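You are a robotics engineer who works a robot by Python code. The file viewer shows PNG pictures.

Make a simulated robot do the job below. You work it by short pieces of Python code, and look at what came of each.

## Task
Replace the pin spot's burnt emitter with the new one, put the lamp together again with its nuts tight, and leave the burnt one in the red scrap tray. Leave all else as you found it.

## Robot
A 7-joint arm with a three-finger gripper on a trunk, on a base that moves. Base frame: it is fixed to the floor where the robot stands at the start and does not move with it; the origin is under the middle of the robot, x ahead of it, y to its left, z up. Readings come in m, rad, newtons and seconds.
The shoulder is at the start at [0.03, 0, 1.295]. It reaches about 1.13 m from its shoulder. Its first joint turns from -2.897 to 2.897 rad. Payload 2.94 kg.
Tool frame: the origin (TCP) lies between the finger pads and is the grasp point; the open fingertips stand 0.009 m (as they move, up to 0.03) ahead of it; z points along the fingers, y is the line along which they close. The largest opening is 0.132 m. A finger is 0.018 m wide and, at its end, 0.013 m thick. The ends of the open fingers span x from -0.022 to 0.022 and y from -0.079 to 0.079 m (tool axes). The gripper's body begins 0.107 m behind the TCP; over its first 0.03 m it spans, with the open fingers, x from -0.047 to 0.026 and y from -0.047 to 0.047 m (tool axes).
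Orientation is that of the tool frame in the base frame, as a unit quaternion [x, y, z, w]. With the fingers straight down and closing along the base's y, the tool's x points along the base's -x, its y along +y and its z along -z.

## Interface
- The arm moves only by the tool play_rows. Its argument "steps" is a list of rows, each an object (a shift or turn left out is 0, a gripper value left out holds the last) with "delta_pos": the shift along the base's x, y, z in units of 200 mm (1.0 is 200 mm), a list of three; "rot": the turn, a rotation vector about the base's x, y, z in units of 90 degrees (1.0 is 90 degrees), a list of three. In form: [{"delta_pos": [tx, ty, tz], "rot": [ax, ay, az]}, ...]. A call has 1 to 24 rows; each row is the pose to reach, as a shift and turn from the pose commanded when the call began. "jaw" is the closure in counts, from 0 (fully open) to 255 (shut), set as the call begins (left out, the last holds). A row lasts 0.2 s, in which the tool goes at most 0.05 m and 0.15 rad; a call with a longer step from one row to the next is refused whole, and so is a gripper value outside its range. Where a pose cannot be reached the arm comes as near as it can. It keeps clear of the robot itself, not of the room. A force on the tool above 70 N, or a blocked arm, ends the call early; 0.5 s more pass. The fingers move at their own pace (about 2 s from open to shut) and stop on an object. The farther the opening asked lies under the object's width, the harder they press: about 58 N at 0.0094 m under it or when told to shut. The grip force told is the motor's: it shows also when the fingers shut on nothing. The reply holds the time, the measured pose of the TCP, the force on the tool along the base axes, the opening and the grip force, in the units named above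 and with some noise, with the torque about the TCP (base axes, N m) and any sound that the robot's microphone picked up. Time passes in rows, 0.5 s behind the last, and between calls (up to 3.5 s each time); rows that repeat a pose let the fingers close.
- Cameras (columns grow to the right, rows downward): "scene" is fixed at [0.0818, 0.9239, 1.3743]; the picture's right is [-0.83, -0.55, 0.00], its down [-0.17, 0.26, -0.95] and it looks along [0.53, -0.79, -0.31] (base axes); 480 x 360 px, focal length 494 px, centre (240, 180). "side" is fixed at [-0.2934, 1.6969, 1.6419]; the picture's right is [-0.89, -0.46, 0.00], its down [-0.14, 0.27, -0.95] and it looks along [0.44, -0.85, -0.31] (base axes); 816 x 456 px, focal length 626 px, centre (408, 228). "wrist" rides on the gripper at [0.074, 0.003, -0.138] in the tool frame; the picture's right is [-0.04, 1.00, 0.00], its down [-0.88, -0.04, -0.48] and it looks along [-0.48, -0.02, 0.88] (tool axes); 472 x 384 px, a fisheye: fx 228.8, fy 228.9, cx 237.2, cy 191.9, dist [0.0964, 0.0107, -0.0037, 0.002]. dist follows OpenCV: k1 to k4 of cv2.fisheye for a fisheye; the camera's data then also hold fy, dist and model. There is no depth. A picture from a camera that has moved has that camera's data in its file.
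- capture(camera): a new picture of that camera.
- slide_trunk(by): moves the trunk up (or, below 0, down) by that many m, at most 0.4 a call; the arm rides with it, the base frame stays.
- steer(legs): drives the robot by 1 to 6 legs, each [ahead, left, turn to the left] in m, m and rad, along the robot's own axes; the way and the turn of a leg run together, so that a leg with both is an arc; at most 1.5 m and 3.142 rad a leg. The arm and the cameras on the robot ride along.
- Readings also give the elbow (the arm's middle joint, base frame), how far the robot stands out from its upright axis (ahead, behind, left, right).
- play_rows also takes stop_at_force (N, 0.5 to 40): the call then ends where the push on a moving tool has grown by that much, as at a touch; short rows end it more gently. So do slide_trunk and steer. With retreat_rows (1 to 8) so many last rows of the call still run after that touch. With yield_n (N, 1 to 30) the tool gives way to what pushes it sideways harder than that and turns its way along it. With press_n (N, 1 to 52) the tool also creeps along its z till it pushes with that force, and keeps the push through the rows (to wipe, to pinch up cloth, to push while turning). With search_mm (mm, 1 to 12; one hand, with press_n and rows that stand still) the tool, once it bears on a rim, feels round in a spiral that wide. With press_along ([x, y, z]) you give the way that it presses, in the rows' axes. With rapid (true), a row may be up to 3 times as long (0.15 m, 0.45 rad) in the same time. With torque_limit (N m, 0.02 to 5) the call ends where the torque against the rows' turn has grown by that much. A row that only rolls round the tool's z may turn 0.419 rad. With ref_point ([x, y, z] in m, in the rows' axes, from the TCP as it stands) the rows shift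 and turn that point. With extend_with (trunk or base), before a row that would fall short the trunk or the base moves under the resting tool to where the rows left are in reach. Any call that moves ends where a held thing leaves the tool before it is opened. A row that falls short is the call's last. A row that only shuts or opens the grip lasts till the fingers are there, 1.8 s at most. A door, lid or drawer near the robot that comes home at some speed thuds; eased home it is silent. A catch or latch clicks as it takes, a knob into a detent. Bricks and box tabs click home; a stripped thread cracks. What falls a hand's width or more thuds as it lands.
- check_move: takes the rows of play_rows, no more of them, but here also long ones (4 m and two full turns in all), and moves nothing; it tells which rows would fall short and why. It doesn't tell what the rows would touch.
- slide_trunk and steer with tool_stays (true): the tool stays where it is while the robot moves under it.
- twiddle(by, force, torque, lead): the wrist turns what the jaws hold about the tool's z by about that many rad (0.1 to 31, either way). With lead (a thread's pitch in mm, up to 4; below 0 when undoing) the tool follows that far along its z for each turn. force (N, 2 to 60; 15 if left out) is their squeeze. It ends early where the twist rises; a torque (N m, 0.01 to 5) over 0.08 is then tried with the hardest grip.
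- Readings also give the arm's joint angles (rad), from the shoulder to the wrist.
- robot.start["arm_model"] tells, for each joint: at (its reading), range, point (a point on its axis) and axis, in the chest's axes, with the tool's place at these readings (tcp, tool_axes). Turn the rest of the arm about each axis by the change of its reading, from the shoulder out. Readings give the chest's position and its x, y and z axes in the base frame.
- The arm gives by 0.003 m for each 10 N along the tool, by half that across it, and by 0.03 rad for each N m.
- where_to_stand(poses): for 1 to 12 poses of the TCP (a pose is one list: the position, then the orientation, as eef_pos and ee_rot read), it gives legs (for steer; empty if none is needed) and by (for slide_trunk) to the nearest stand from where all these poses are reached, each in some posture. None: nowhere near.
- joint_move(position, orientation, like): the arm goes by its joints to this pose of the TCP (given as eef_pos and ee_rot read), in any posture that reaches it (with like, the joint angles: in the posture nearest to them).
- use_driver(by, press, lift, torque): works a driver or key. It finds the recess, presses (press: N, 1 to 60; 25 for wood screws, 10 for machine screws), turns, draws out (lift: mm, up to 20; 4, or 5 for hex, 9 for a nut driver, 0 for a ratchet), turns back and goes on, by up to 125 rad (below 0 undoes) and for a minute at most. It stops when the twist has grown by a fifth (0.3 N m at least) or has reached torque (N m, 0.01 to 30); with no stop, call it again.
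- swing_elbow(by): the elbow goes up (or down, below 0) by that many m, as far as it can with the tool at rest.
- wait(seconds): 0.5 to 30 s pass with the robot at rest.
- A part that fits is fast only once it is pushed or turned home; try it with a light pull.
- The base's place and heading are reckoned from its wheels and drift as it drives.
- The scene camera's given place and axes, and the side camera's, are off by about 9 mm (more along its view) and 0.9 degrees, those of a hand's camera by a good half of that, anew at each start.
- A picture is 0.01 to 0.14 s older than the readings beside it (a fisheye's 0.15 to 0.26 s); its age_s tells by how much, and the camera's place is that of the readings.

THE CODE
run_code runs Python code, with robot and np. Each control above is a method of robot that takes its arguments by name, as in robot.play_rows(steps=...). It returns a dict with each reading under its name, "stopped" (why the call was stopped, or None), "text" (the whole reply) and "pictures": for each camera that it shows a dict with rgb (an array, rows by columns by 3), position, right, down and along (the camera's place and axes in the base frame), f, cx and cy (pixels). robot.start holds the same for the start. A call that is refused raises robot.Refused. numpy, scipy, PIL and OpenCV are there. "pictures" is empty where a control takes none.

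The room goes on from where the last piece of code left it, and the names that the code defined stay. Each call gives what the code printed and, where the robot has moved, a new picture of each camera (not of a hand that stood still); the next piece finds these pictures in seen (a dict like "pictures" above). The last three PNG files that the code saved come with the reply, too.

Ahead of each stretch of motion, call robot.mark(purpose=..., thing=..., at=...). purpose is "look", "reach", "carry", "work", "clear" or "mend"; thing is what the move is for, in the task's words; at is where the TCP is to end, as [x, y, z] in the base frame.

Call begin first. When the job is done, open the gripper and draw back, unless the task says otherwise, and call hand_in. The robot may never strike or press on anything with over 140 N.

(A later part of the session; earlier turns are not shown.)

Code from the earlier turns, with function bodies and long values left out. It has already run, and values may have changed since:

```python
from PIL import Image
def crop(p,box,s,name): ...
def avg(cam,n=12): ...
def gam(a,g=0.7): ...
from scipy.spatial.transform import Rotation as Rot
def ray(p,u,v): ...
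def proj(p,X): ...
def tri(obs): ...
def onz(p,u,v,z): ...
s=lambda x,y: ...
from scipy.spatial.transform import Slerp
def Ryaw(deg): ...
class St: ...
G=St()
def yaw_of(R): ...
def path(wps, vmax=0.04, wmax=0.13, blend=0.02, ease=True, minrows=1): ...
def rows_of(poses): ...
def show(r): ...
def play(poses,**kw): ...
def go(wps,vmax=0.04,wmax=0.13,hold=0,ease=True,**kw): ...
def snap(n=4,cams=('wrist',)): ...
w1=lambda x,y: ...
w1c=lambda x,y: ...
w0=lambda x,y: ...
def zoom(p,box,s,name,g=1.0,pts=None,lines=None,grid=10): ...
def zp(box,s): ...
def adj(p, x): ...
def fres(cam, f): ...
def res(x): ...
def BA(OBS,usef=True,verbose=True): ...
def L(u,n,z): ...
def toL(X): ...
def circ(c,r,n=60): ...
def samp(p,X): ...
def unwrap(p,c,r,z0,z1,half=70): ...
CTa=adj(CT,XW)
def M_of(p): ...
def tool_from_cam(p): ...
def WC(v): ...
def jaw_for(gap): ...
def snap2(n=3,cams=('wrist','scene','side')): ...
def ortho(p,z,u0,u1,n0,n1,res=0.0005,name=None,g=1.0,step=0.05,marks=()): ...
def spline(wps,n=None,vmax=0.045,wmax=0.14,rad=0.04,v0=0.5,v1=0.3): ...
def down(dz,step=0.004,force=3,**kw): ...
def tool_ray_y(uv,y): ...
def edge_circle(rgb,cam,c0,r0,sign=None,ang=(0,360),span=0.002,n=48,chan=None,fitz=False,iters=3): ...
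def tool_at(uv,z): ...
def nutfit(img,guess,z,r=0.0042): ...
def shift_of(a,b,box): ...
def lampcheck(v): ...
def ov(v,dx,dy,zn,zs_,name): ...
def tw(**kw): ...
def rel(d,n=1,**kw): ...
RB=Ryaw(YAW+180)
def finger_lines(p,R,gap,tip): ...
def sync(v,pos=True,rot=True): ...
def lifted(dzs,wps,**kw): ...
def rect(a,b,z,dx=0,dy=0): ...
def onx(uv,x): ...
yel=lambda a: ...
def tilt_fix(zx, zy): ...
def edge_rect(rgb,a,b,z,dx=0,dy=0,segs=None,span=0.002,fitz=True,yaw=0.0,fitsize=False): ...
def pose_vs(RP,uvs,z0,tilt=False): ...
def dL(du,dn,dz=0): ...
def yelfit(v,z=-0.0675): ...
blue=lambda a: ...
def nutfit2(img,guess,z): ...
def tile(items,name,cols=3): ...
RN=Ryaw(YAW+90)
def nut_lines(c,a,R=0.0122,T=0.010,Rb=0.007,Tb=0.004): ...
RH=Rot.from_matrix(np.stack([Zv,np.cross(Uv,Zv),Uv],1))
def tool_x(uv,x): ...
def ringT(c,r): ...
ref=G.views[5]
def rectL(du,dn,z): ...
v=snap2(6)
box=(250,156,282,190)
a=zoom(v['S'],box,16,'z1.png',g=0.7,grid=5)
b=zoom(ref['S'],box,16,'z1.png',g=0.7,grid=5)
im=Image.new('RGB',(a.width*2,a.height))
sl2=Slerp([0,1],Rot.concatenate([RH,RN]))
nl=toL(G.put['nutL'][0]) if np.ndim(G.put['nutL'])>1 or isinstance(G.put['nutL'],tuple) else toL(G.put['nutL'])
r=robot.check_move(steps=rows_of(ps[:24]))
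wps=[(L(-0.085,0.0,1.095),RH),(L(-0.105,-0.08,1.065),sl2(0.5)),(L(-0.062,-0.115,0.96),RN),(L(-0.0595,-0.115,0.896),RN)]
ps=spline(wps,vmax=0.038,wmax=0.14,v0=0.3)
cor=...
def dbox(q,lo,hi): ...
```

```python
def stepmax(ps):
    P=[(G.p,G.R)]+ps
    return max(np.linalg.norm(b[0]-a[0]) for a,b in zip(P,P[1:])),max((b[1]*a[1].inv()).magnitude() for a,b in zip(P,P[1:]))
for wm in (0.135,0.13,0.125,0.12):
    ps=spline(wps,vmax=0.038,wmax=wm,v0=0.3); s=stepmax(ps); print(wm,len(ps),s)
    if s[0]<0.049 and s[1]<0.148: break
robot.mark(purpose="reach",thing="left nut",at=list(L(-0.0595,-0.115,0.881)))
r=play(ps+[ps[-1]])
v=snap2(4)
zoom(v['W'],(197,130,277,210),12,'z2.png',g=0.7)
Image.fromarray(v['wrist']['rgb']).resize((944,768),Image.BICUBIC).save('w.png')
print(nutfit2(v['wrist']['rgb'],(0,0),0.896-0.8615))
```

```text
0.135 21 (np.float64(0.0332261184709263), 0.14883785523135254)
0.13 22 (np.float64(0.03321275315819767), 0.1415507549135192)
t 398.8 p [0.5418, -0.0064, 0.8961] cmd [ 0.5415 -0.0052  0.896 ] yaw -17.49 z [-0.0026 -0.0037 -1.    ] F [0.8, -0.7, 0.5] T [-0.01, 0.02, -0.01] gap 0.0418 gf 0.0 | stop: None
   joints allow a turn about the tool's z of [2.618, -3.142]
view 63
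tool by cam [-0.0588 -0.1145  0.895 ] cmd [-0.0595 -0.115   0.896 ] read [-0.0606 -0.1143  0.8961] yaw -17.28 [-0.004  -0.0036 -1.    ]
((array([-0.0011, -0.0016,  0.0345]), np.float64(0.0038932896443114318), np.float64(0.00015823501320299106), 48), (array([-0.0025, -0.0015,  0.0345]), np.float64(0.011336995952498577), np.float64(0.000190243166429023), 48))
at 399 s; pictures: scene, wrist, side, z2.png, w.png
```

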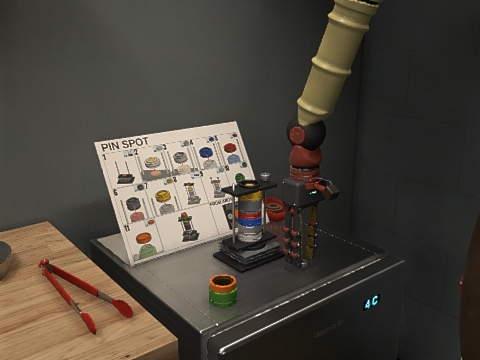

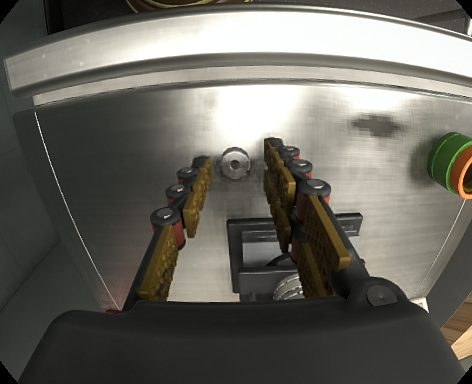

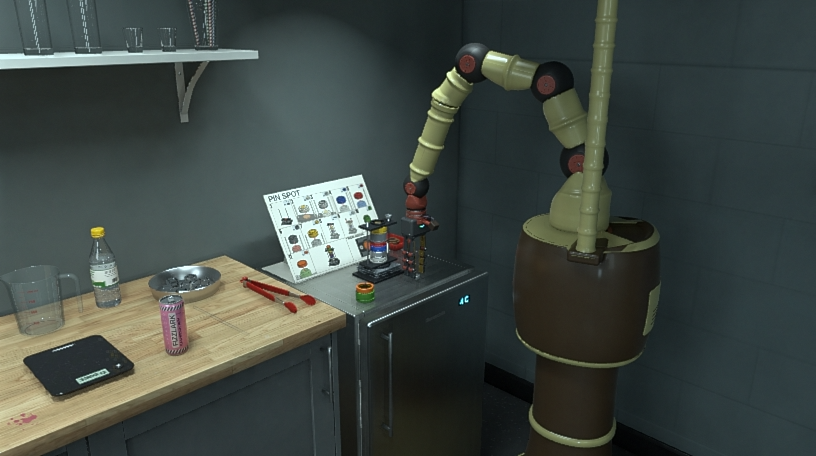

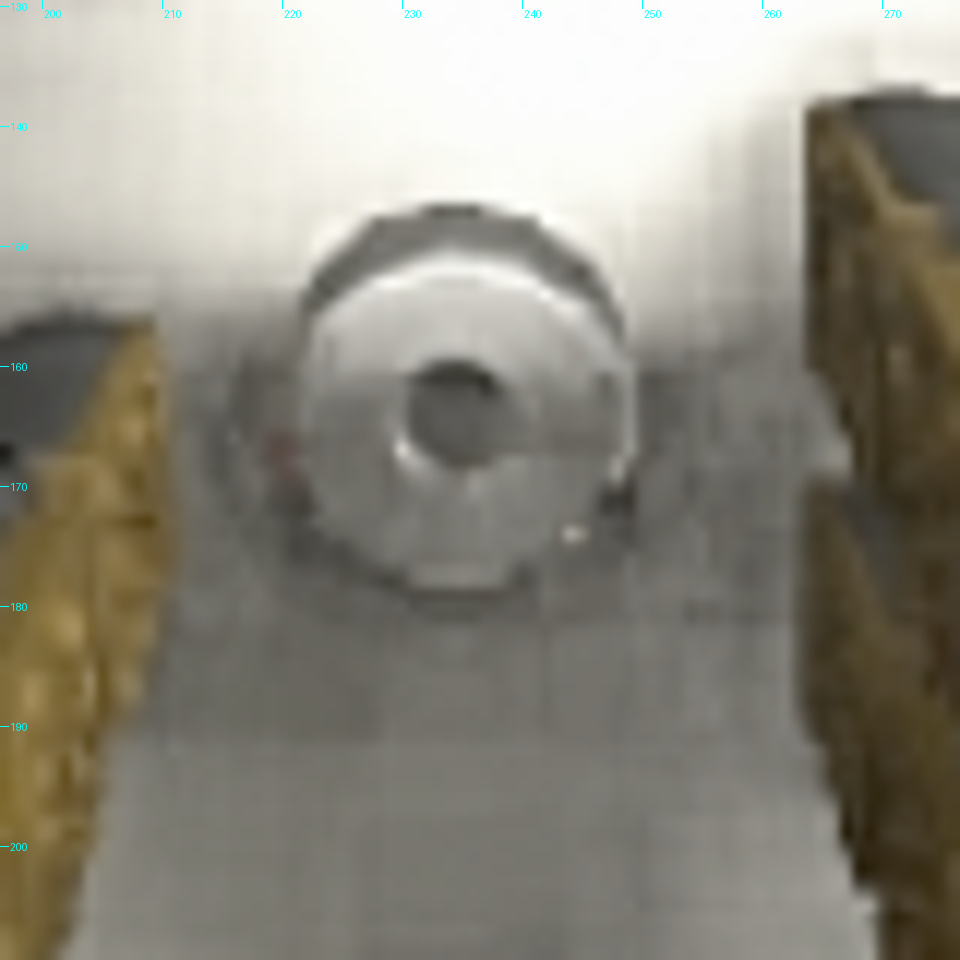

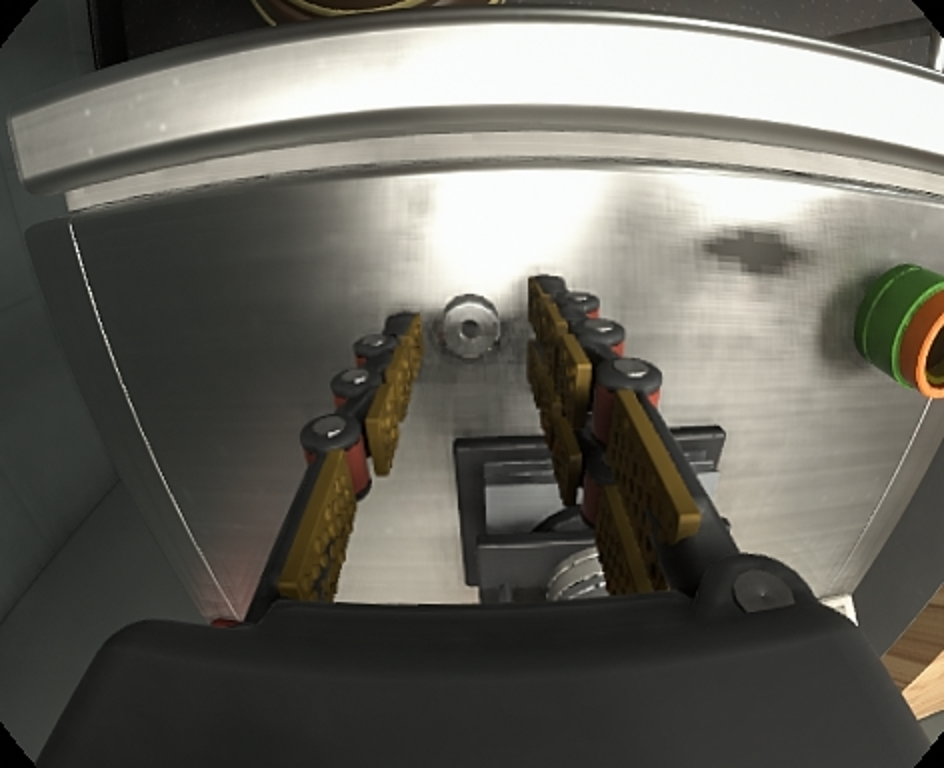

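```python
p0=G.p+RN.apply([-0.0010,-0.0012,0])
r=play([(p0-[0,0,0.0025*(i+1)],RN) for i in range(6)],stop_at_force=4)
r=play([(G.p,G.R)],jaw=jaw_for(0.015))
v=snap2(4)
zoom(v['W'],(197,130,277,210),12,'z2.png',g=0.7)
print(nutfit2(v['wrist']['rgb'],(0,0),0.0195))
```

```text
t 400.4 p [0.5416, -0.0077, 0.8813] cmd [ 0.5421 -0.0066  0.881 ] yaw -17.49 z [-0.0026 -0.0037 -1.    ] F [0.1, 1.7, 0.0] T [-0.02, 0.02, 0.01] gap 0.0418 gf 0.0 | stop: None
   joints allow a turn about the tool's z of [2.618, -3.142]
t 402.1 p [0.5411, -0.0076, 0.8814] cmd [ 0.5421 -0.0066  0.881 ] yaw -17.38 z [ 0.002  -0.0003 -1.    ] F [0.8, -0.5, 0.3] T [-0.01, 0.01, 0.02] gap 0.0228 gf 42.7 | stop: None
   mean force [0.29, 0.26, 0.29]
   joints allow a turn about the tool's z of [2.618, -3.142]
view 64
tool by cam [-0.0614 -0.1152  0.8792] cmd [-0.0607 -0.114   0.881 ] read [-0.0619 -0.1146  0.8814] yaw -17.29 [ 0.0031 -0.0025 -1.    ]
((array([-0.0002, -0.0002,  0.0195]), np.float64(0.003972622714759245), np.float64(0.00019813626143431255), 48), (array([-0.0001,  0.0004,  0.0195]), np.float64(0.01229899784832563), np.float64(0.0002143805740097461), 48))
at 402 s; pictures: scene, wrist, side, z2.png
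```

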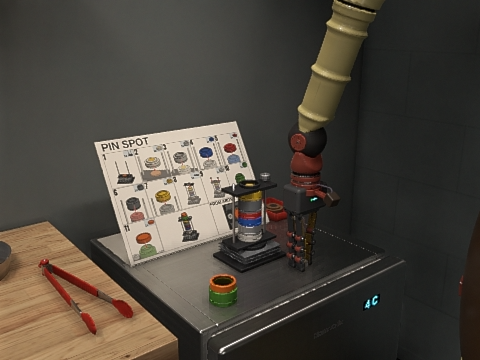

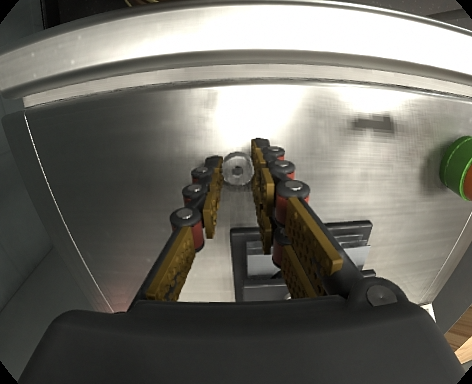

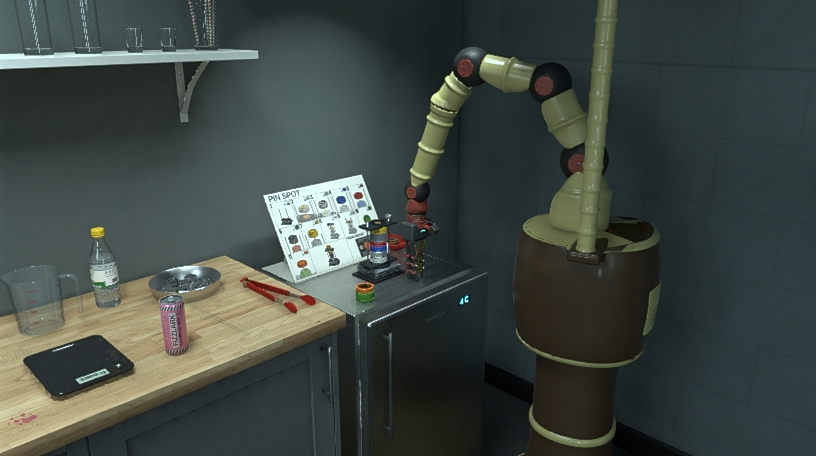

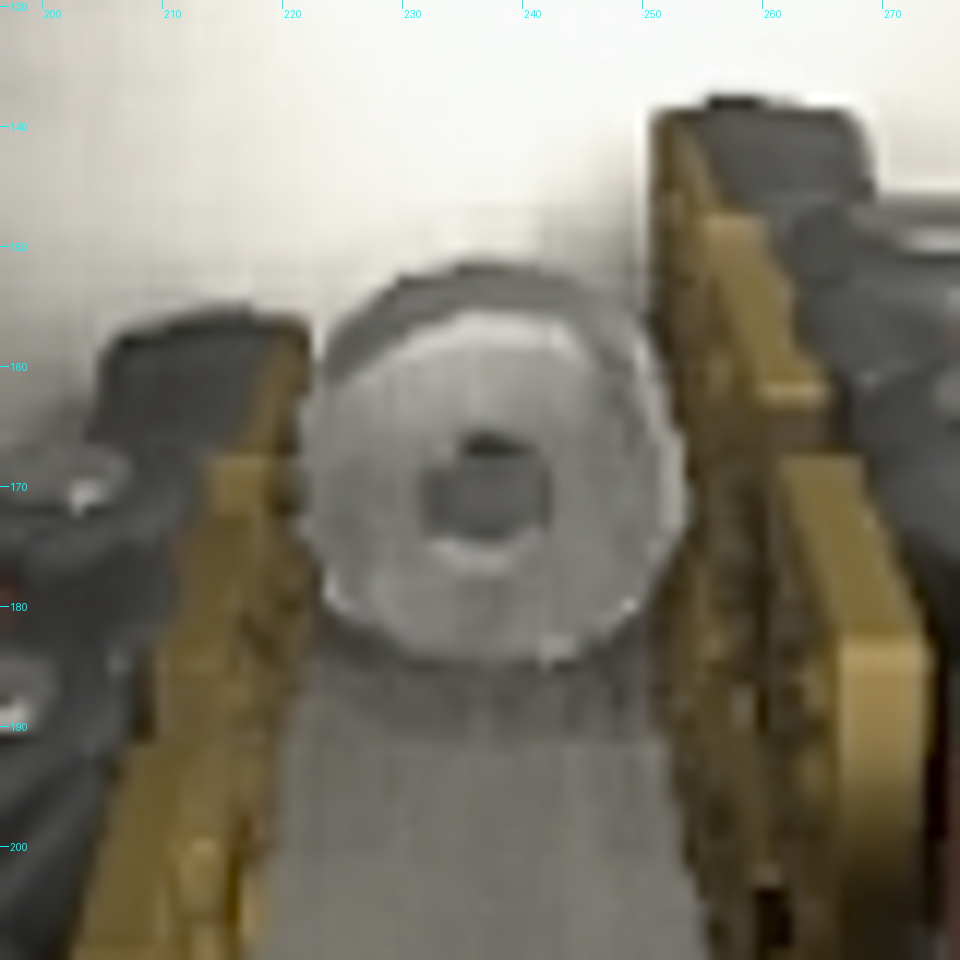

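```python
vg=v
robot.mark(purpose="carry",thing="left nut",at=list(L(0.046,0.001,1.063)))
r=play([(G.p+[0,0,0.005],G.R),(G.p+[0,0,0.016],G.R)])
v=snap2(3,cams=('wrist',))
f=nutfit2(v['wrist']['rgb'],(0,0),0.0195); print(f)
if abs(f[0][0][0]+0.0002)<0.0006 and r['finger_gap']>0.0222:
    sl3=Slerp([0,1],Rot.concatenate([RN,RB]))
    wps=[(L(-0.05,-0.112,1.0),sl3(0.3)),(L(0.0,-0.085,1.10),sl3(0.7)),(L(0.046,0.001,1.105),RB),(L(0.046,0.001,1.080),RB)]
    ps=spline(wps,vmax=0.03,wmax=0.125,v0=0.5,v1=0.25); print(len(ps),stepmax(ps))
    r=play(ps+[ps[-1]]*2)
    v=snap2(6)
    print(nutfit2(v['wrist']['rgb'],(0,0),0.0195))
    Image.fromarray(v['wrist']['rgb']).resize((944,768),Image.BICUBIC).save('w.png')
    zoom(v['W'],(177,30,297,200),6,'z2.png',g=0.7)
    zoom(v['S'],(215,160,280,200),14,'z1.png',g=0.7,grid=5)
```

```text
t 403.0 p [0.5411, -0.0075, 0.897] cmd [ 0.5421 -0.0066  0.897 ] yaw -17.38 z [ 0.002  -0.0003 -1.    ] F [0.4, -0.7, 0.2] T [0.02, 0.04, -0.02] gap 0.0228 gf 42.7 | stop: None
   joints allow a turn about the tool's z of [2.618, -3.142]
view 65
tool by cam [-0.0599 -0.1156  0.8966] cmd [-0.0607 -0.114   0.897 ] read [-0.0618 -0.1147  0.897 ] yaw -17.42 [ 0.0038 -0.0018 -1.    ]
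((array([-0.0005,  0.    ,  0.0195]), np.float64(0.004459835990116208), np.float64(0.0001808973104283581), 48), (array([0.0014, 0.0003, 0.0195]), np.float64(0.012955549763283811), np.float64(0.0004446997023029534), 48))
16 (np.float64(0.025941135820682727), 0.11805964652254175)
t 406.6 p [0.6837, 0.0592, 1.081] cmd [0.6838 0.0607 1.08  ] yaw 72.18 z [-0.0016 -0.0012 -1.    ] F [-0.6, 0.2, 0.2] T [-0.01, -0.02, 0.03] gap 0.0228 gf 42.6 | stop: None
   mean force [0.07, -0.08, -0.41]
   joints allow a turn about the tool's z of [4.189, -1.745]
view 66
tool by cam [0.0464 0.0017 1.0812] cmd [0.046 0.001 1.08 ] read [0.0446 0.0014 1.081 ] yaw 72.39 [-0.0009 -0.0012 -1.    ]
((array([-0.0007,  0.0005,  0.0195]), np.float64(0.0042107387114474395), np.float64(5.902434390577969e-05), 48), (array([-0.0007,  0.0007,  0.0195]), np.float64(0.011764156628321573), np.float64(0.0002728831731431125), 48))
at 407 s; pictures: scene, wrist, side, w.png, z2.png, z1.png
```

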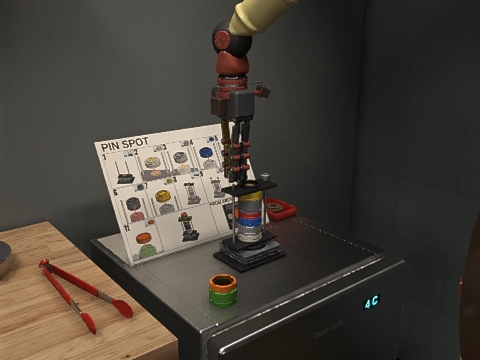

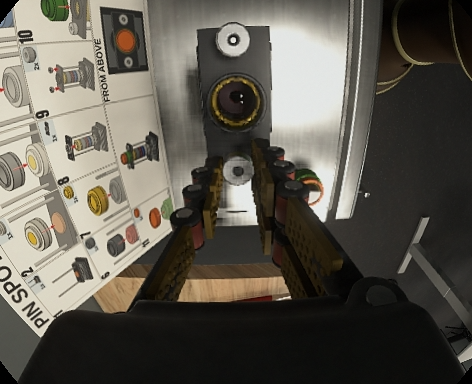

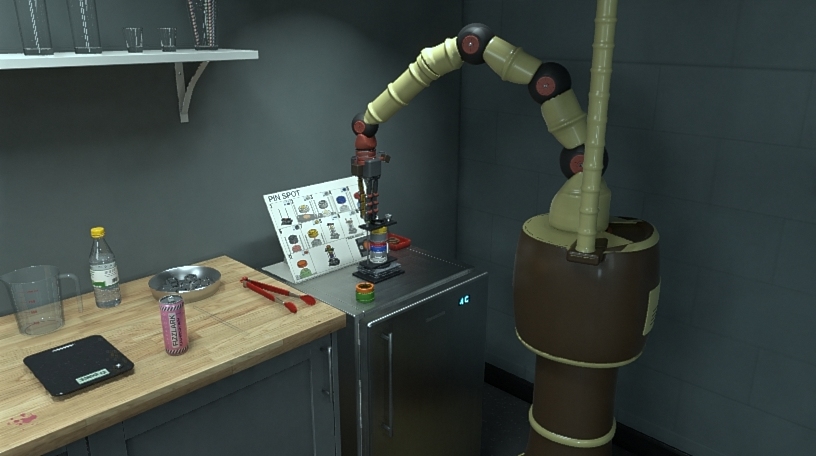

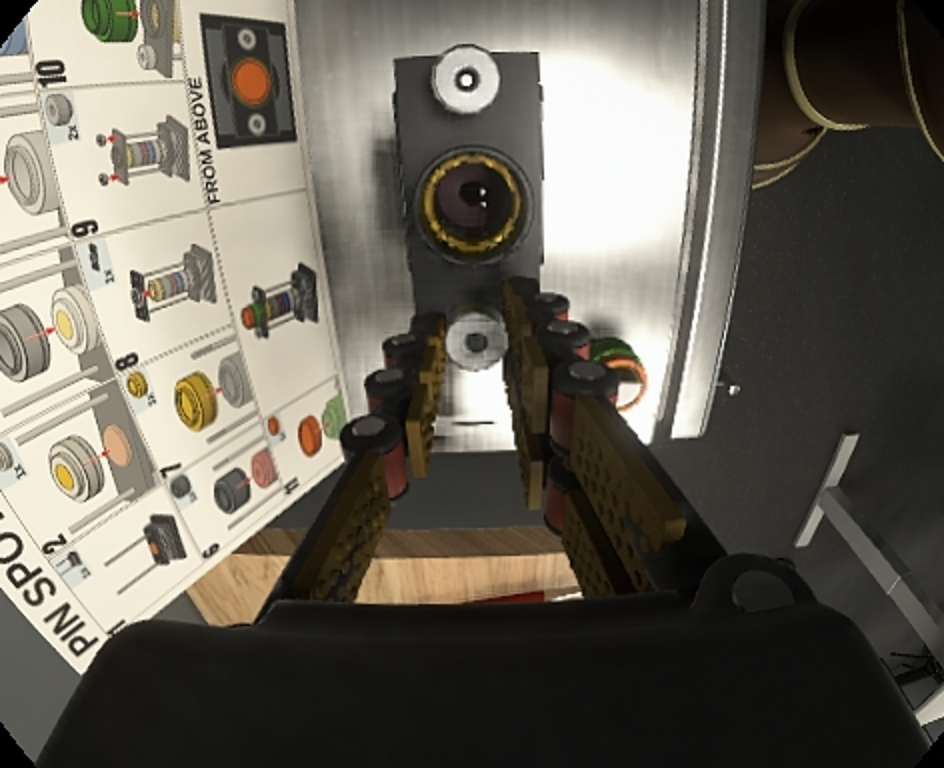

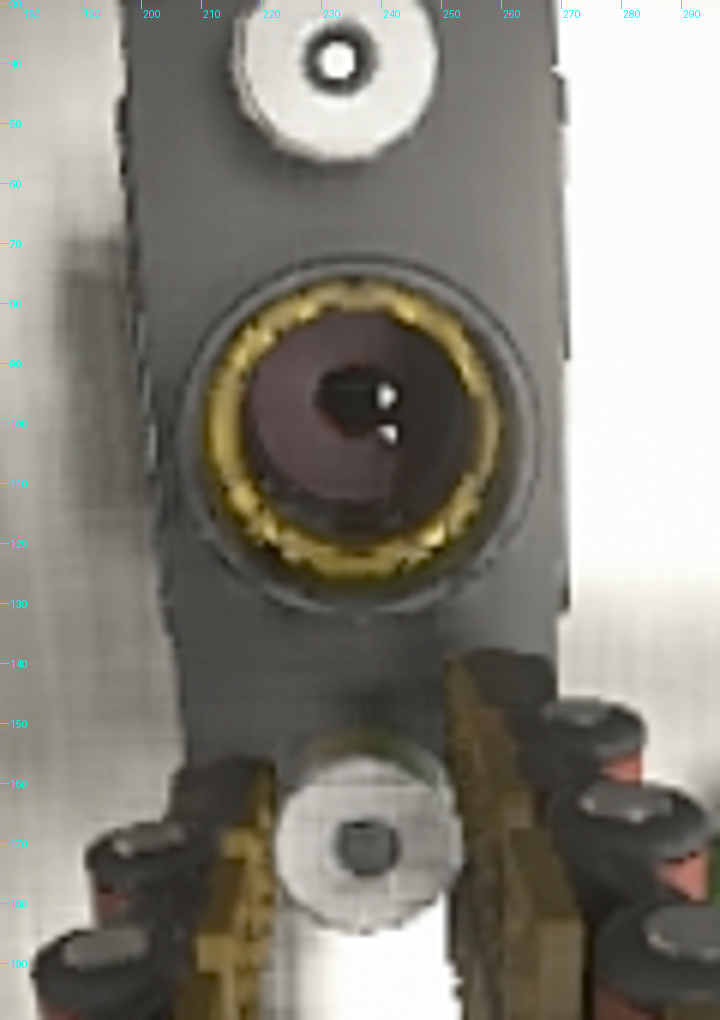

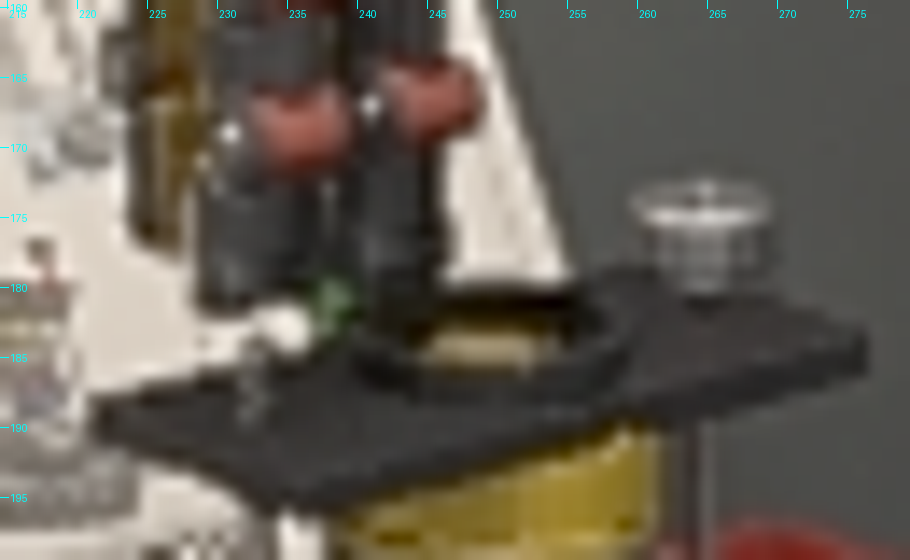

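```python
img=v['wrist']['rgb']
zt=1.081
sub=img[33:47,226:240].astype(float).mean(2); m=np.clip(sub-150,0,None); yy,xx=np.mgrid[33:47,226:240]; m*=((yy-39.5)**2+(xx-232.5)**2<20)
tip=((m*xx).sum()/m.sum(),(m*yy).sum()/m.sum()); print(tip)
for dz in (0,-0.003):
    A=tool_at(tip,zt-1.0395+dz)
    sp=edge_circle(img,CTa,[A[0]-0.0473,A[1]/2,zt-1.0315+dz],0.0232,sign=None,span=0.0012)
    ye=edge_circle(img,CTa,[A[0]-0.0473,A[1]/2,zt-1.0165+dz],0.0205,sign=None,span=0.002)
    print(dz,'rod R',A,'spigot',sp,'yellow',ye)
    d=(sp[0]-A)[:2]; print('  -> rod L',sp[0][:2]+d,np.linalg.norm(d))
# the same in the picture where the left nut was gripped on its rod, and the right
for i in (9,17):
    w=G.views[i]; print(i,nutfit2(w['wrist']['rgb'],(0,0),0.022))
A=tool_at(tip,zt-1.0395)
ls=[proj(CTa,np.array([[A[0]-0.0473+0.0235*np.cos(t),A[1]/2+0.0235*np.sin(t),zt-1.0315] for t in np.linspace(0,6.3,60)])),proj(CTa,np.linspace([-0.013,0.0287,zt-1.0245],[0.107,0.0287,zt-1.0245],20)),proj(CTa,np.linspace([-0.013,-0.0287,zt-1.0245],[0.107,-0.0287,zt-1.0245],20))]
zoom(v['W'],(187,15,287,190),6,'z2.png',g=0.6,lines=ls)
```

```text
(np.float64(232.92817164179104), np.float64(39.83286691542289))
0 rod R [0.0933 0.0006 0.0415] spigot (array([0.0453, 0.0001, 0.0495]), np.float64(0.02292040268468893), np.float64(0.00033308188629415335), 48) yellow (array([0.0457, 0.0008, 0.0645]), np.float64(0.020401440948423596), np.float64(0.00019870028866499602), 48)
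  -> rod L [-0.0027 -0.0003] 0.048012086288746855
-0.003 rod R [0.0929 0.0006 0.0385] spigot (array([0.0454, 0.0001, 0.0465]), np.float64(0.02263708377822106), np.float64(0.00023606740137325187), 48) yellow (array([0.0459, 0.0008, 0.0615]), np.float64(0.020097164600841398), np.float64(0.00019331811762697201), 48)
  -> rod L [-0.0021 -0.0004] 0.04750510633165497
9 ((array([-0.0008,  0.    ,  0.022 ]), np.float64(0.004330286166252873), np.float64(0.00010489401230956213), 48), (array([-0.0011,  0.0001,  0.022 ]), np.float64(0.01134373696525376), np.float64(9.603846892947392e-05), 48))
17 ((array([ 0.0002, -0.0003,  0.022 ]), np.float64(0.004204309252715668), np.float64(6.424881176167855e-05), 48), (array([ 0.0003, -0.0002,  0.022 ]), np.float64(0.010960352196953639), np.float64(4.9644958423157415e-05), 48))
at 407 s; pictures: z2.png
```

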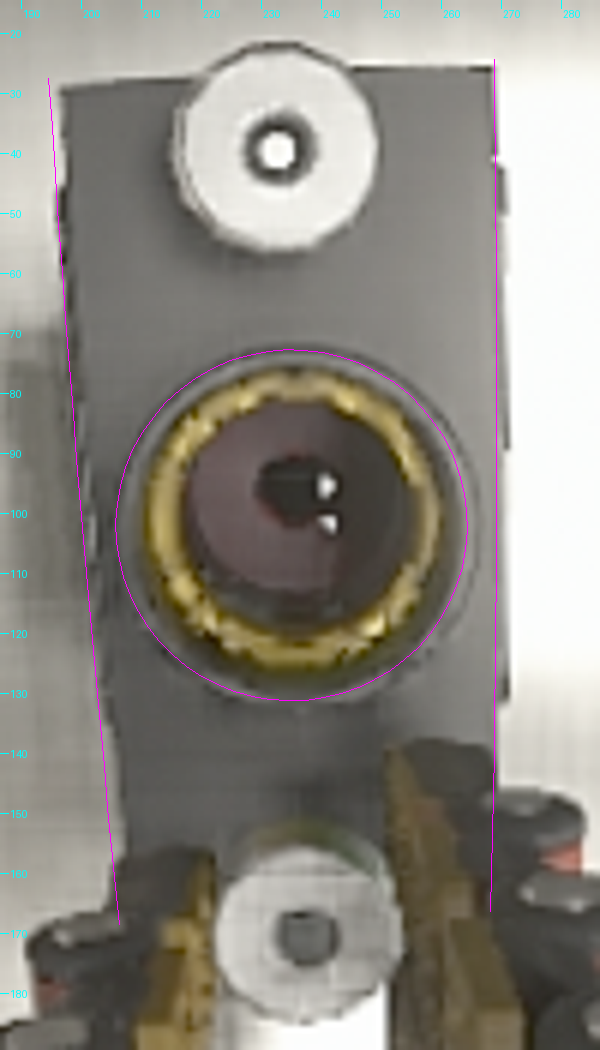

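```python
p0=G.p+RB.apply([-0.0004,0.0001,0])
zs=[1.077,1.0745,1.0725,1.0705,1.0685,1.0665,1.0650,1.0638,1.0626,1.0616]
r=play([(np.r_[p0[:2],z],RB) for z in zs],stop_at_force=2.5)
if r['stopped']: G.p[:2]=p0[:2]; G.R=RB
print(r['text'])
v=snap2(4)
print(nutfit2(v['wrist']['rgb'],(0,0),0.0195))
zoom(v['W'],(197,130,277,210),12,'z2.png',g=0.7)
zoom(v['S'],(215,160,280,200),14,'z1.png',g=0.7,grid=5)
```

```text
t 408.1 p [0.6835, 0.0611, 1.0719] cmd [0.6835 0.0611 1.0719] yaw 72.34 z [-0.0028  0.0004 -1.    ] F [-0.8, 0.1, 0.1] T [0.04, 0.0, 0.02] gap 0.0228 gf 42.2 | stop: stopped in row 5: the force on the tool changed by as much as was asked; the commanded pose now lies on the row's line, as far along as the tool got
   joints allow a turn about the tool's z of [4.189, -1.745]
   stopped in row 5 the force on the tool changed by as much as was asked; the commanded pose now lies on the row's line, as far along as the tool got
time: 408.1
eef_pos: [0.6835, 0.0611, 1.0719]
ee_rot: [-0.59, 0.807, 0.001, -0.001]
ft_force: [-0.8, 0.1, 0.1]
wrist_torque: [0.04, 0.0, 0.02]
finger_gap: 0.0228
gripper_force: 42.2
joint angles: [-0.091, 0.499, 0.447, 1.346, 0.0, 0.846, -1.171]
elbow: [0.3435, 0.0271, 1.5894]
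joints allow a turn about the tool's z of: [4.189, -1.745]
trunk travel left (down, up): [-0.358, 0.182]
robot x, y, heading: [0.0002, 0.0017, 0.001]
stands out: [0.74, 0.27, 0.273, 0.27]
chest position: [0.007, 0.0013, 1.2926]
chest axes: [[1.0, 0.0, -0.0057], [0.0, 1.0, -0.0014], [0.0057, 0.0014, 1.0]]
stopped in row 5: the force on the tool changed by as much as was asked; the commanded pose now lies on the row's line, as far along as the tool got
view 67
tool by cam [0.0469 0.0026 1.0726] cmd [0.0464 0.0009 1.0719] read [0.0463 0.0006 1.0719] yaw 72.30 [-0.0029 -0.0023 -1.    ]
((array([-0.0007,  0.0004,  0.0195]), np.float64(0.004291110199489955), np.float64(7.741529403900837e-05), 48), (array([-0.0011,  0.0006,  0.0195]), np.float64(0.011611374591651685), np.float64(0.00031758850705195917), 48))
at 408 s; pictures: scene, wrist, side, z2.png, z1.png
```

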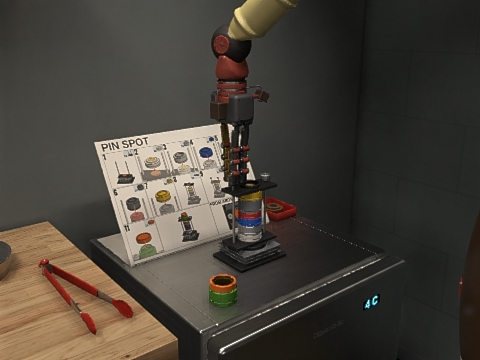

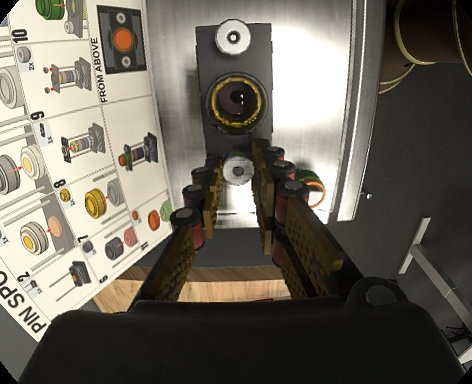

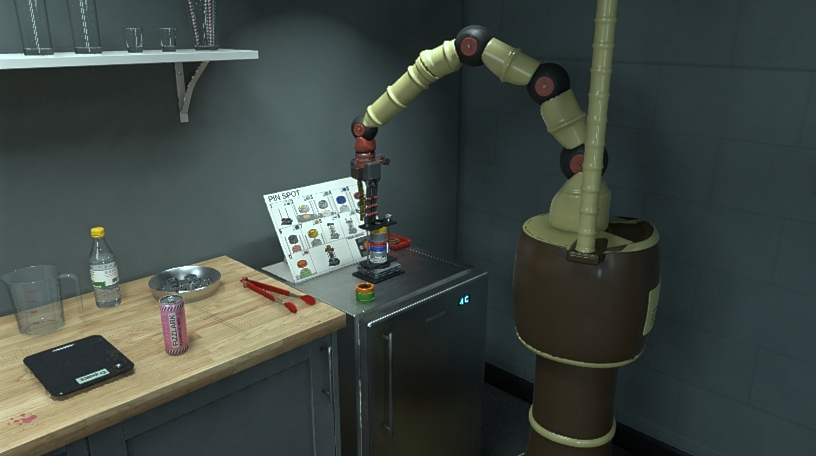

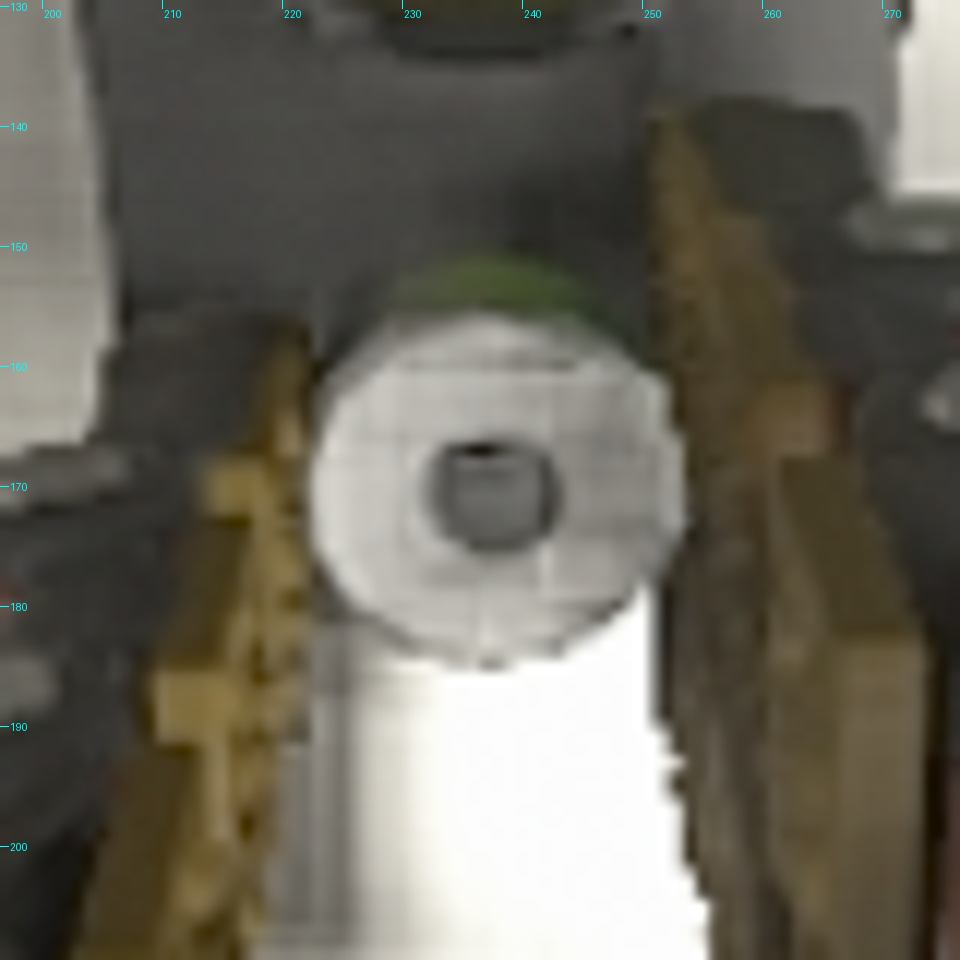

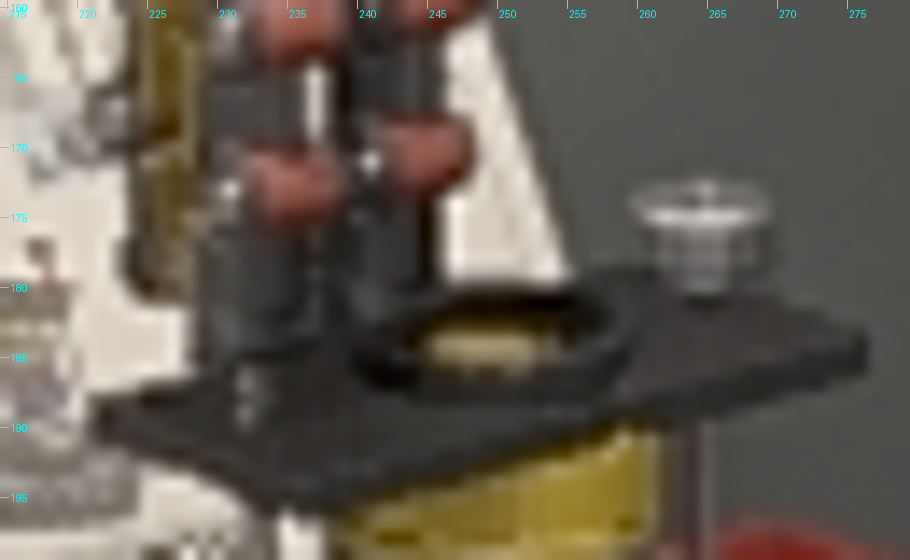

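```python
def rodR_in(v,guess,zt):
    img=v['wrist']['rgb']; x0,y0=int(round(guess[0])),int(round(guess[1]))
    c=np.array(guess,float)
    for _ in range(4):
        yy,xx=np.mgrid[y0-8:y0+9,x0-8:x0+9]; m=np.clip(img[y0-8:y0+9,x0-8:x0+9].astype(float).mean(2)-150,0,None)*((yy-c[1])**2+(xx-c[0])**2<18)
        c=np.array([(m*xx).sum()/m.sum(),(m*yy).sum()/m.sum()])
    return c,tool_at(c,zt-1.0395)
v=snap2(6)
c,A=rodR_in(v,(233,37.5),1.072); print(c,A)
img=v['wrist']['rgb']; zt=1.072
print(edge_circle(img,CTa,[A[0]-0.0473,A[1]/2,zt-1.0315],0.0232,sign=None,span=0.0012))
print(edge_circle(img,CTa,[A[0]-0.0473,A[1]/2,zt-1.0165],0.0205,sign=None,span=0.002))
ls=[proj(CTa,np.array([[A[0]-0.0473+0.0235*np.cos(t),A[1]/2+0.0235*np.sin(t),zt-1.0315] for t in np.linspace(0,6.3,60)])),proj(CTa,np.linspace([-0.013,0.0287,zt-1.0245],[0.107,0.0287,zt-1.0245],20)),proj(CTa,np.linspace([-0.013,-0.0287,zt-1.0245],[0.107,-0.0287,zt-1.0245],20))]
zoom(v['W'],(187,15,287,190),6,'z2.png',g=0.6,lines=ls)
w=G.views[9]; zoom(w['W'],(187,115,287,290),6,'z1.png',g=0.6)
```

```text
view 68
tool by cam [0.0469 0.0026 1.0726] cmd [0.0464 0.0009 1.0719] read [0.0463 0.0006 1.0719] yaw 72.30 [-0.0029 -0.0023 -1.    ]
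[233.0105  37.2114] [0.0938 0.0007 0.0325]
(array([0.0456, 0.0003, 0.0405]), np.float64(0.022999585737858527), np.float64(0.0003413546315463503), 48)
(array([0.0461, 0.0009, 0.0555]), np.float64(0.020264087359393914), np.float64(0.00019739150445069638), 48)
at 408 s; pictures: z2.png, z1.png
```

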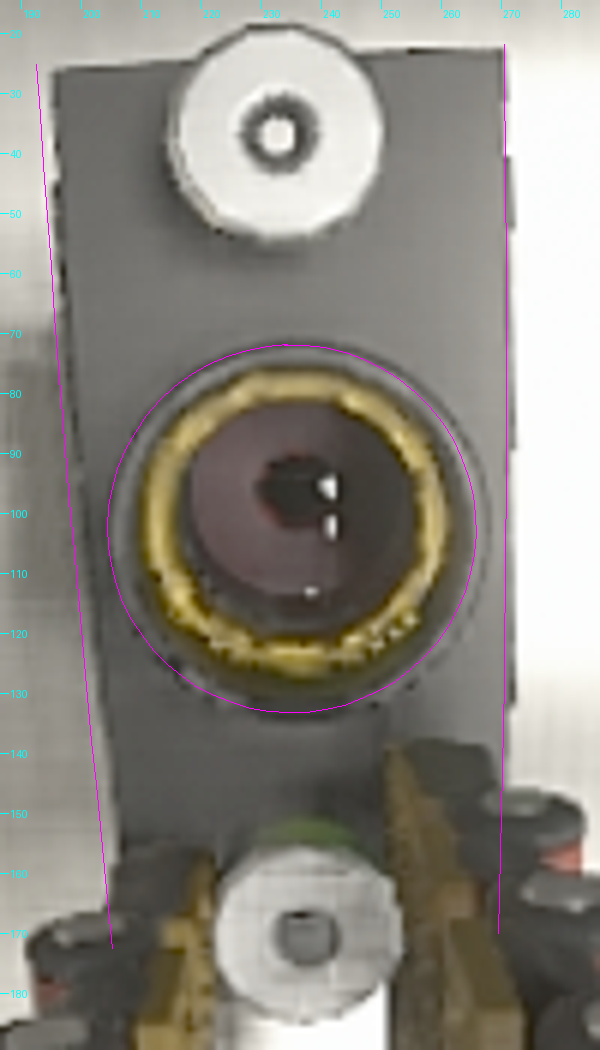

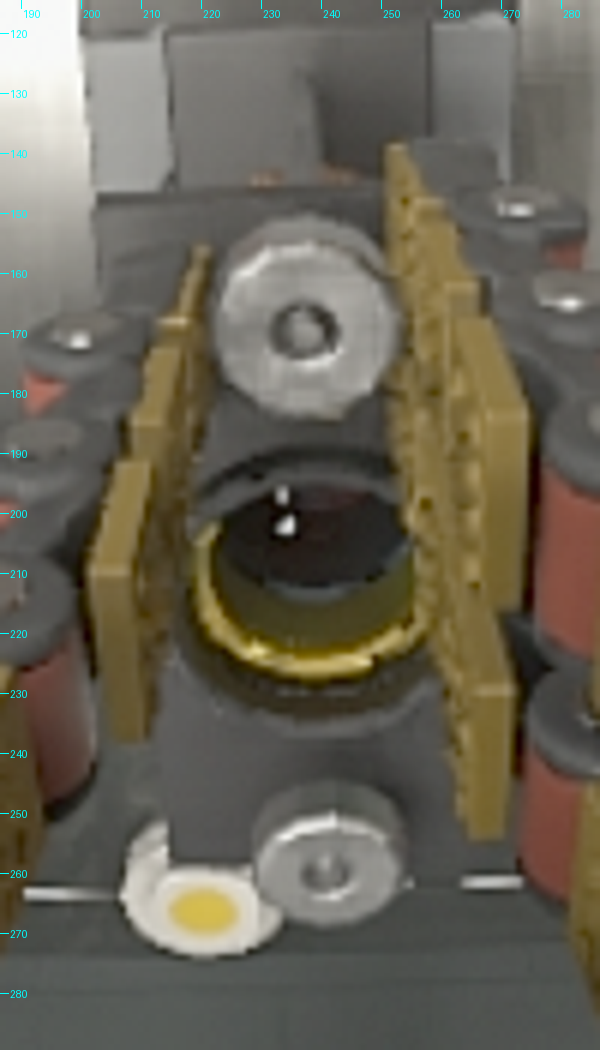

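```python
p0=G.p+RB.apply([-0.0005,0.0003,0])
zs=[1.0712,1.0700,1.0685,1.0670,1.0655,1.0642,1.0630,1.0620,1.0612]
r=play([(np.r_[p0[:2],z],RB) for z in zs],stop_at_force=3.5)
if r['stopped']: G.p[:2]=p0[:2]; G.R=RB
v=snap2(4)
print(nutfit2(v['wrist']['rgb'],(0,0),0.0195))
print(rodR_in(v,(233,35),G.p[2]))
zoom(v['W'],(197,130,277,210),12,'z2.png',g=0.7)
zoom(v['S'],(215,160,280,200),14,'z1.png',g=0.7,grid=5)
```

```text
t 409.6 p [0.6825, 0.0606, 1.0721] cmd [0.6825 0.0606 1.0721] yaw 72.34 z [-0.0028  0.0004 -1.    ] F [0.1, -0.4, 0.8] T [0.04, -0.01, -0.01] gap 0.0228 gf 41.8 | stop: stopped in row 5: the force on the tool changed by as much as was asked; the commanded pose now lies on the row's line, as far along as the tool got
   joints allow a turn about the tool's z of [4.189, -1.745]
   stopped in row 5 the force on the tool changed by as much as was asked; the commanded pose now lies on the row's line, as far along as the tool got
view 69
tool by cam [0.0473 0.0015 1.0713] cmd [0.0469 0.0006 1.0721] read [ 0.0456 -0.0002  1.0721] yaw 72.35 [ 0.0006 -0.0007 -1.    ]
((array([-0.0007,  0.0004,  0.0195]), np.float64(0.00430637064876243), np.float64(8.649938373277848e-05), 48), (array([-0.0009,  0.0007,  0.0195]), np.float64(0.01175353865269685), np.float64(0.0003007283469172251), 48))
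(array([231.8453,  36.0616]), array([ 0.0946, -0.    ,  0.0326]))
at 410 s; pictures: scene, wrist, side, z2.png, z1.png
```

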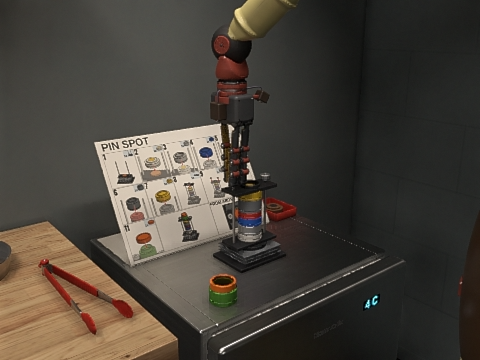

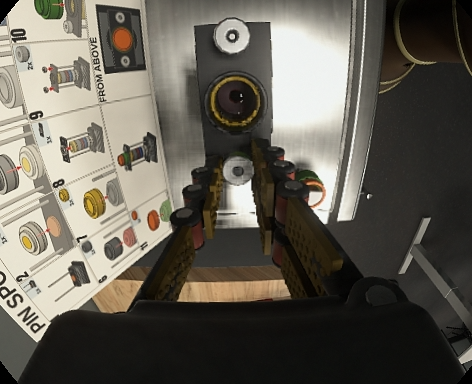

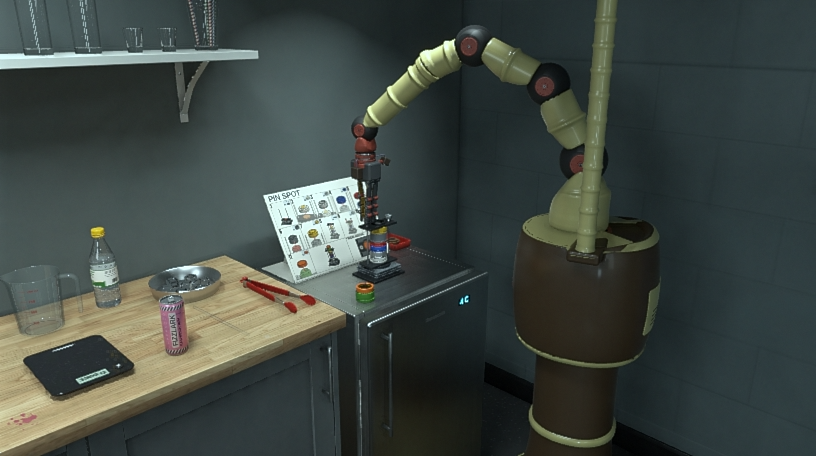

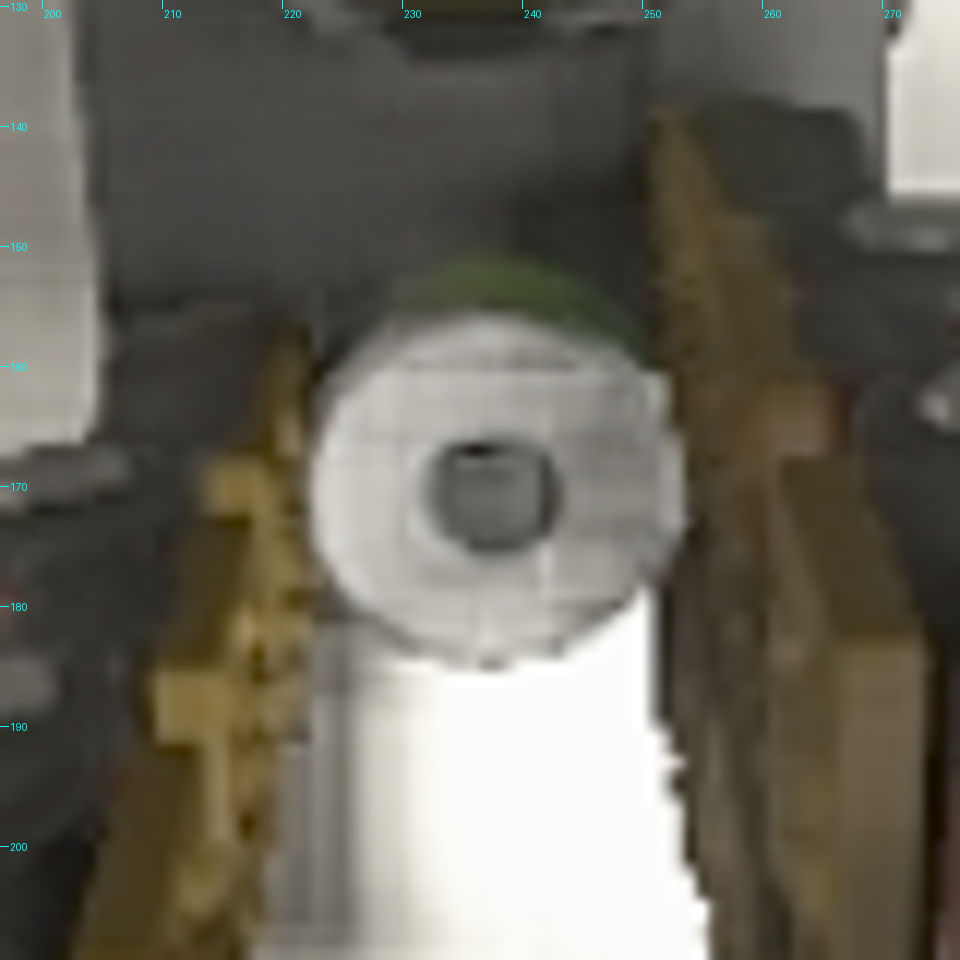

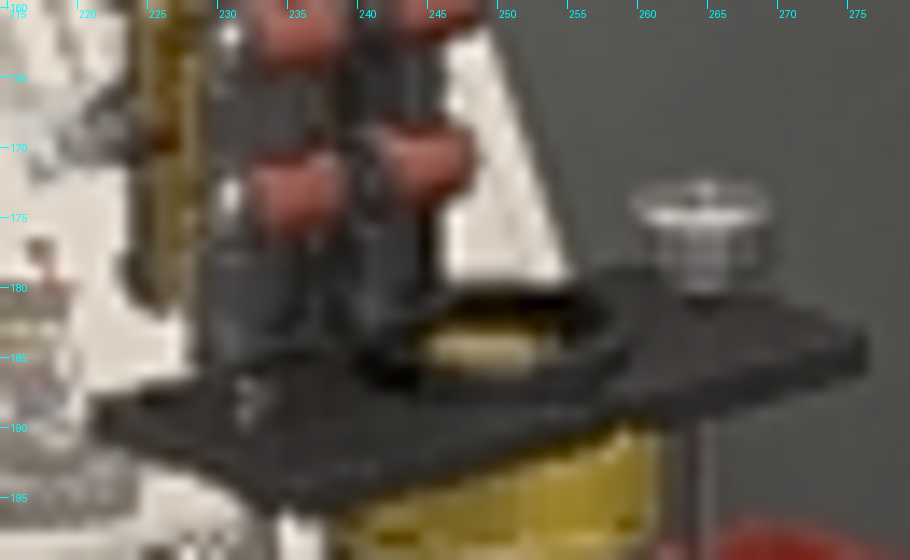

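```python
p0=G.p+RB.apply([-0.0011,0.0004,0])
r=play([(np.r_[p0[:2],1.0735],RB)]*2)
v=snap2(4,cams=('wrist',))
c,A=rodR_in(v,(231.5,35.5),1.0745); print(c,A)
zs=[1.0722,1.0710,1.0698,1.0685,1.0670,1.0655,1.0642,1.0630,1.0620,1.0612]
r=play([(np.r_[p0[:2],z],RB) for z in zs],stop_at_force=3.0)
if r['stopped']: G.p[:2]=p0[:2]; G.R=RB
v=snap2(4)
print(nutfit2(v['wrist']['rgb'],(0,0),0.0195))
print(rodR_in(v,(231.5,34),G.p[2]))
zoom(v['W'],(197,130,277,210),12,'z2.png',g=0.7)
zoom(v['S'],(215,160,280,200),14,'z1.png',g=0.7,grid=5)
```

```text
t 410.6 p [0.6827, 0.0618, 1.0729] cmd [0.6836 0.0628 1.0735] yaw 72.34 z [-0.0028  0.0004 -1.    ] F [-0.4, 0.0, 0.2] T [0.02, -0.02, 0.02] gap 0.0228 gf 42.3 | stop: None
   joints allow a turn about the tool's z of [4.189, -1.745]
view 70
tool by cam [0.0486 0.0015 1.0734] cmd [0.048  0.0002 1.0735] read [ 0.0468 -0.0004  1.0729] yaw 72.29 [-0.0002  0.0004 -1.    ]
[232.9432  36.6861] [0.0946 0.0007 0.035 ]
t 413.0 p [0.6832, 0.0617, 1.0615] cmd [0.6832 0.0617 1.0615] yaw 72.34 z [-0.0028  0.0004 -1.    ] F [1.0, 0.0, -1.0] T [-0.01, -0.01, -0.05] gap 0.0228 gf 42.4 | stop: stopped in row 9: the force on the tool changed by as much as was asked; the commanded pose now lies on the row's line, as far along as the tool got
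   joints allow a turn about the tool's z of [4.189, -1.745]
   stopped in row 9 the force on the tool changed by as much as was asked; the commanded pose now lies on the row's line, as far along as the tool got
view 71
tool by cam [0.0482 0.0014 1.062 ] cmd [0.048  0.0002 1.0615] read [0.0468 0.0001 1.0615] yaw 72.33 [ 0.0008 -0.0018 -1.    ]
((array([-0.0005,  0.0004,  0.0195]), np.float64(0.0043473868699861595), np.float64(8.40992575932586e-05), 48), (array([-0.002 ,  0.0002,  0.0195]), np.float64(0.010824203991949681), np.float64(0.00021256047963965488), 48))
(array([229.986 ,  33.5051]), array([ 0.0946, -0.0011,  0.022 ]))
at 413 s; pictures: scene, wrist, side, z2.png, z1.png
```

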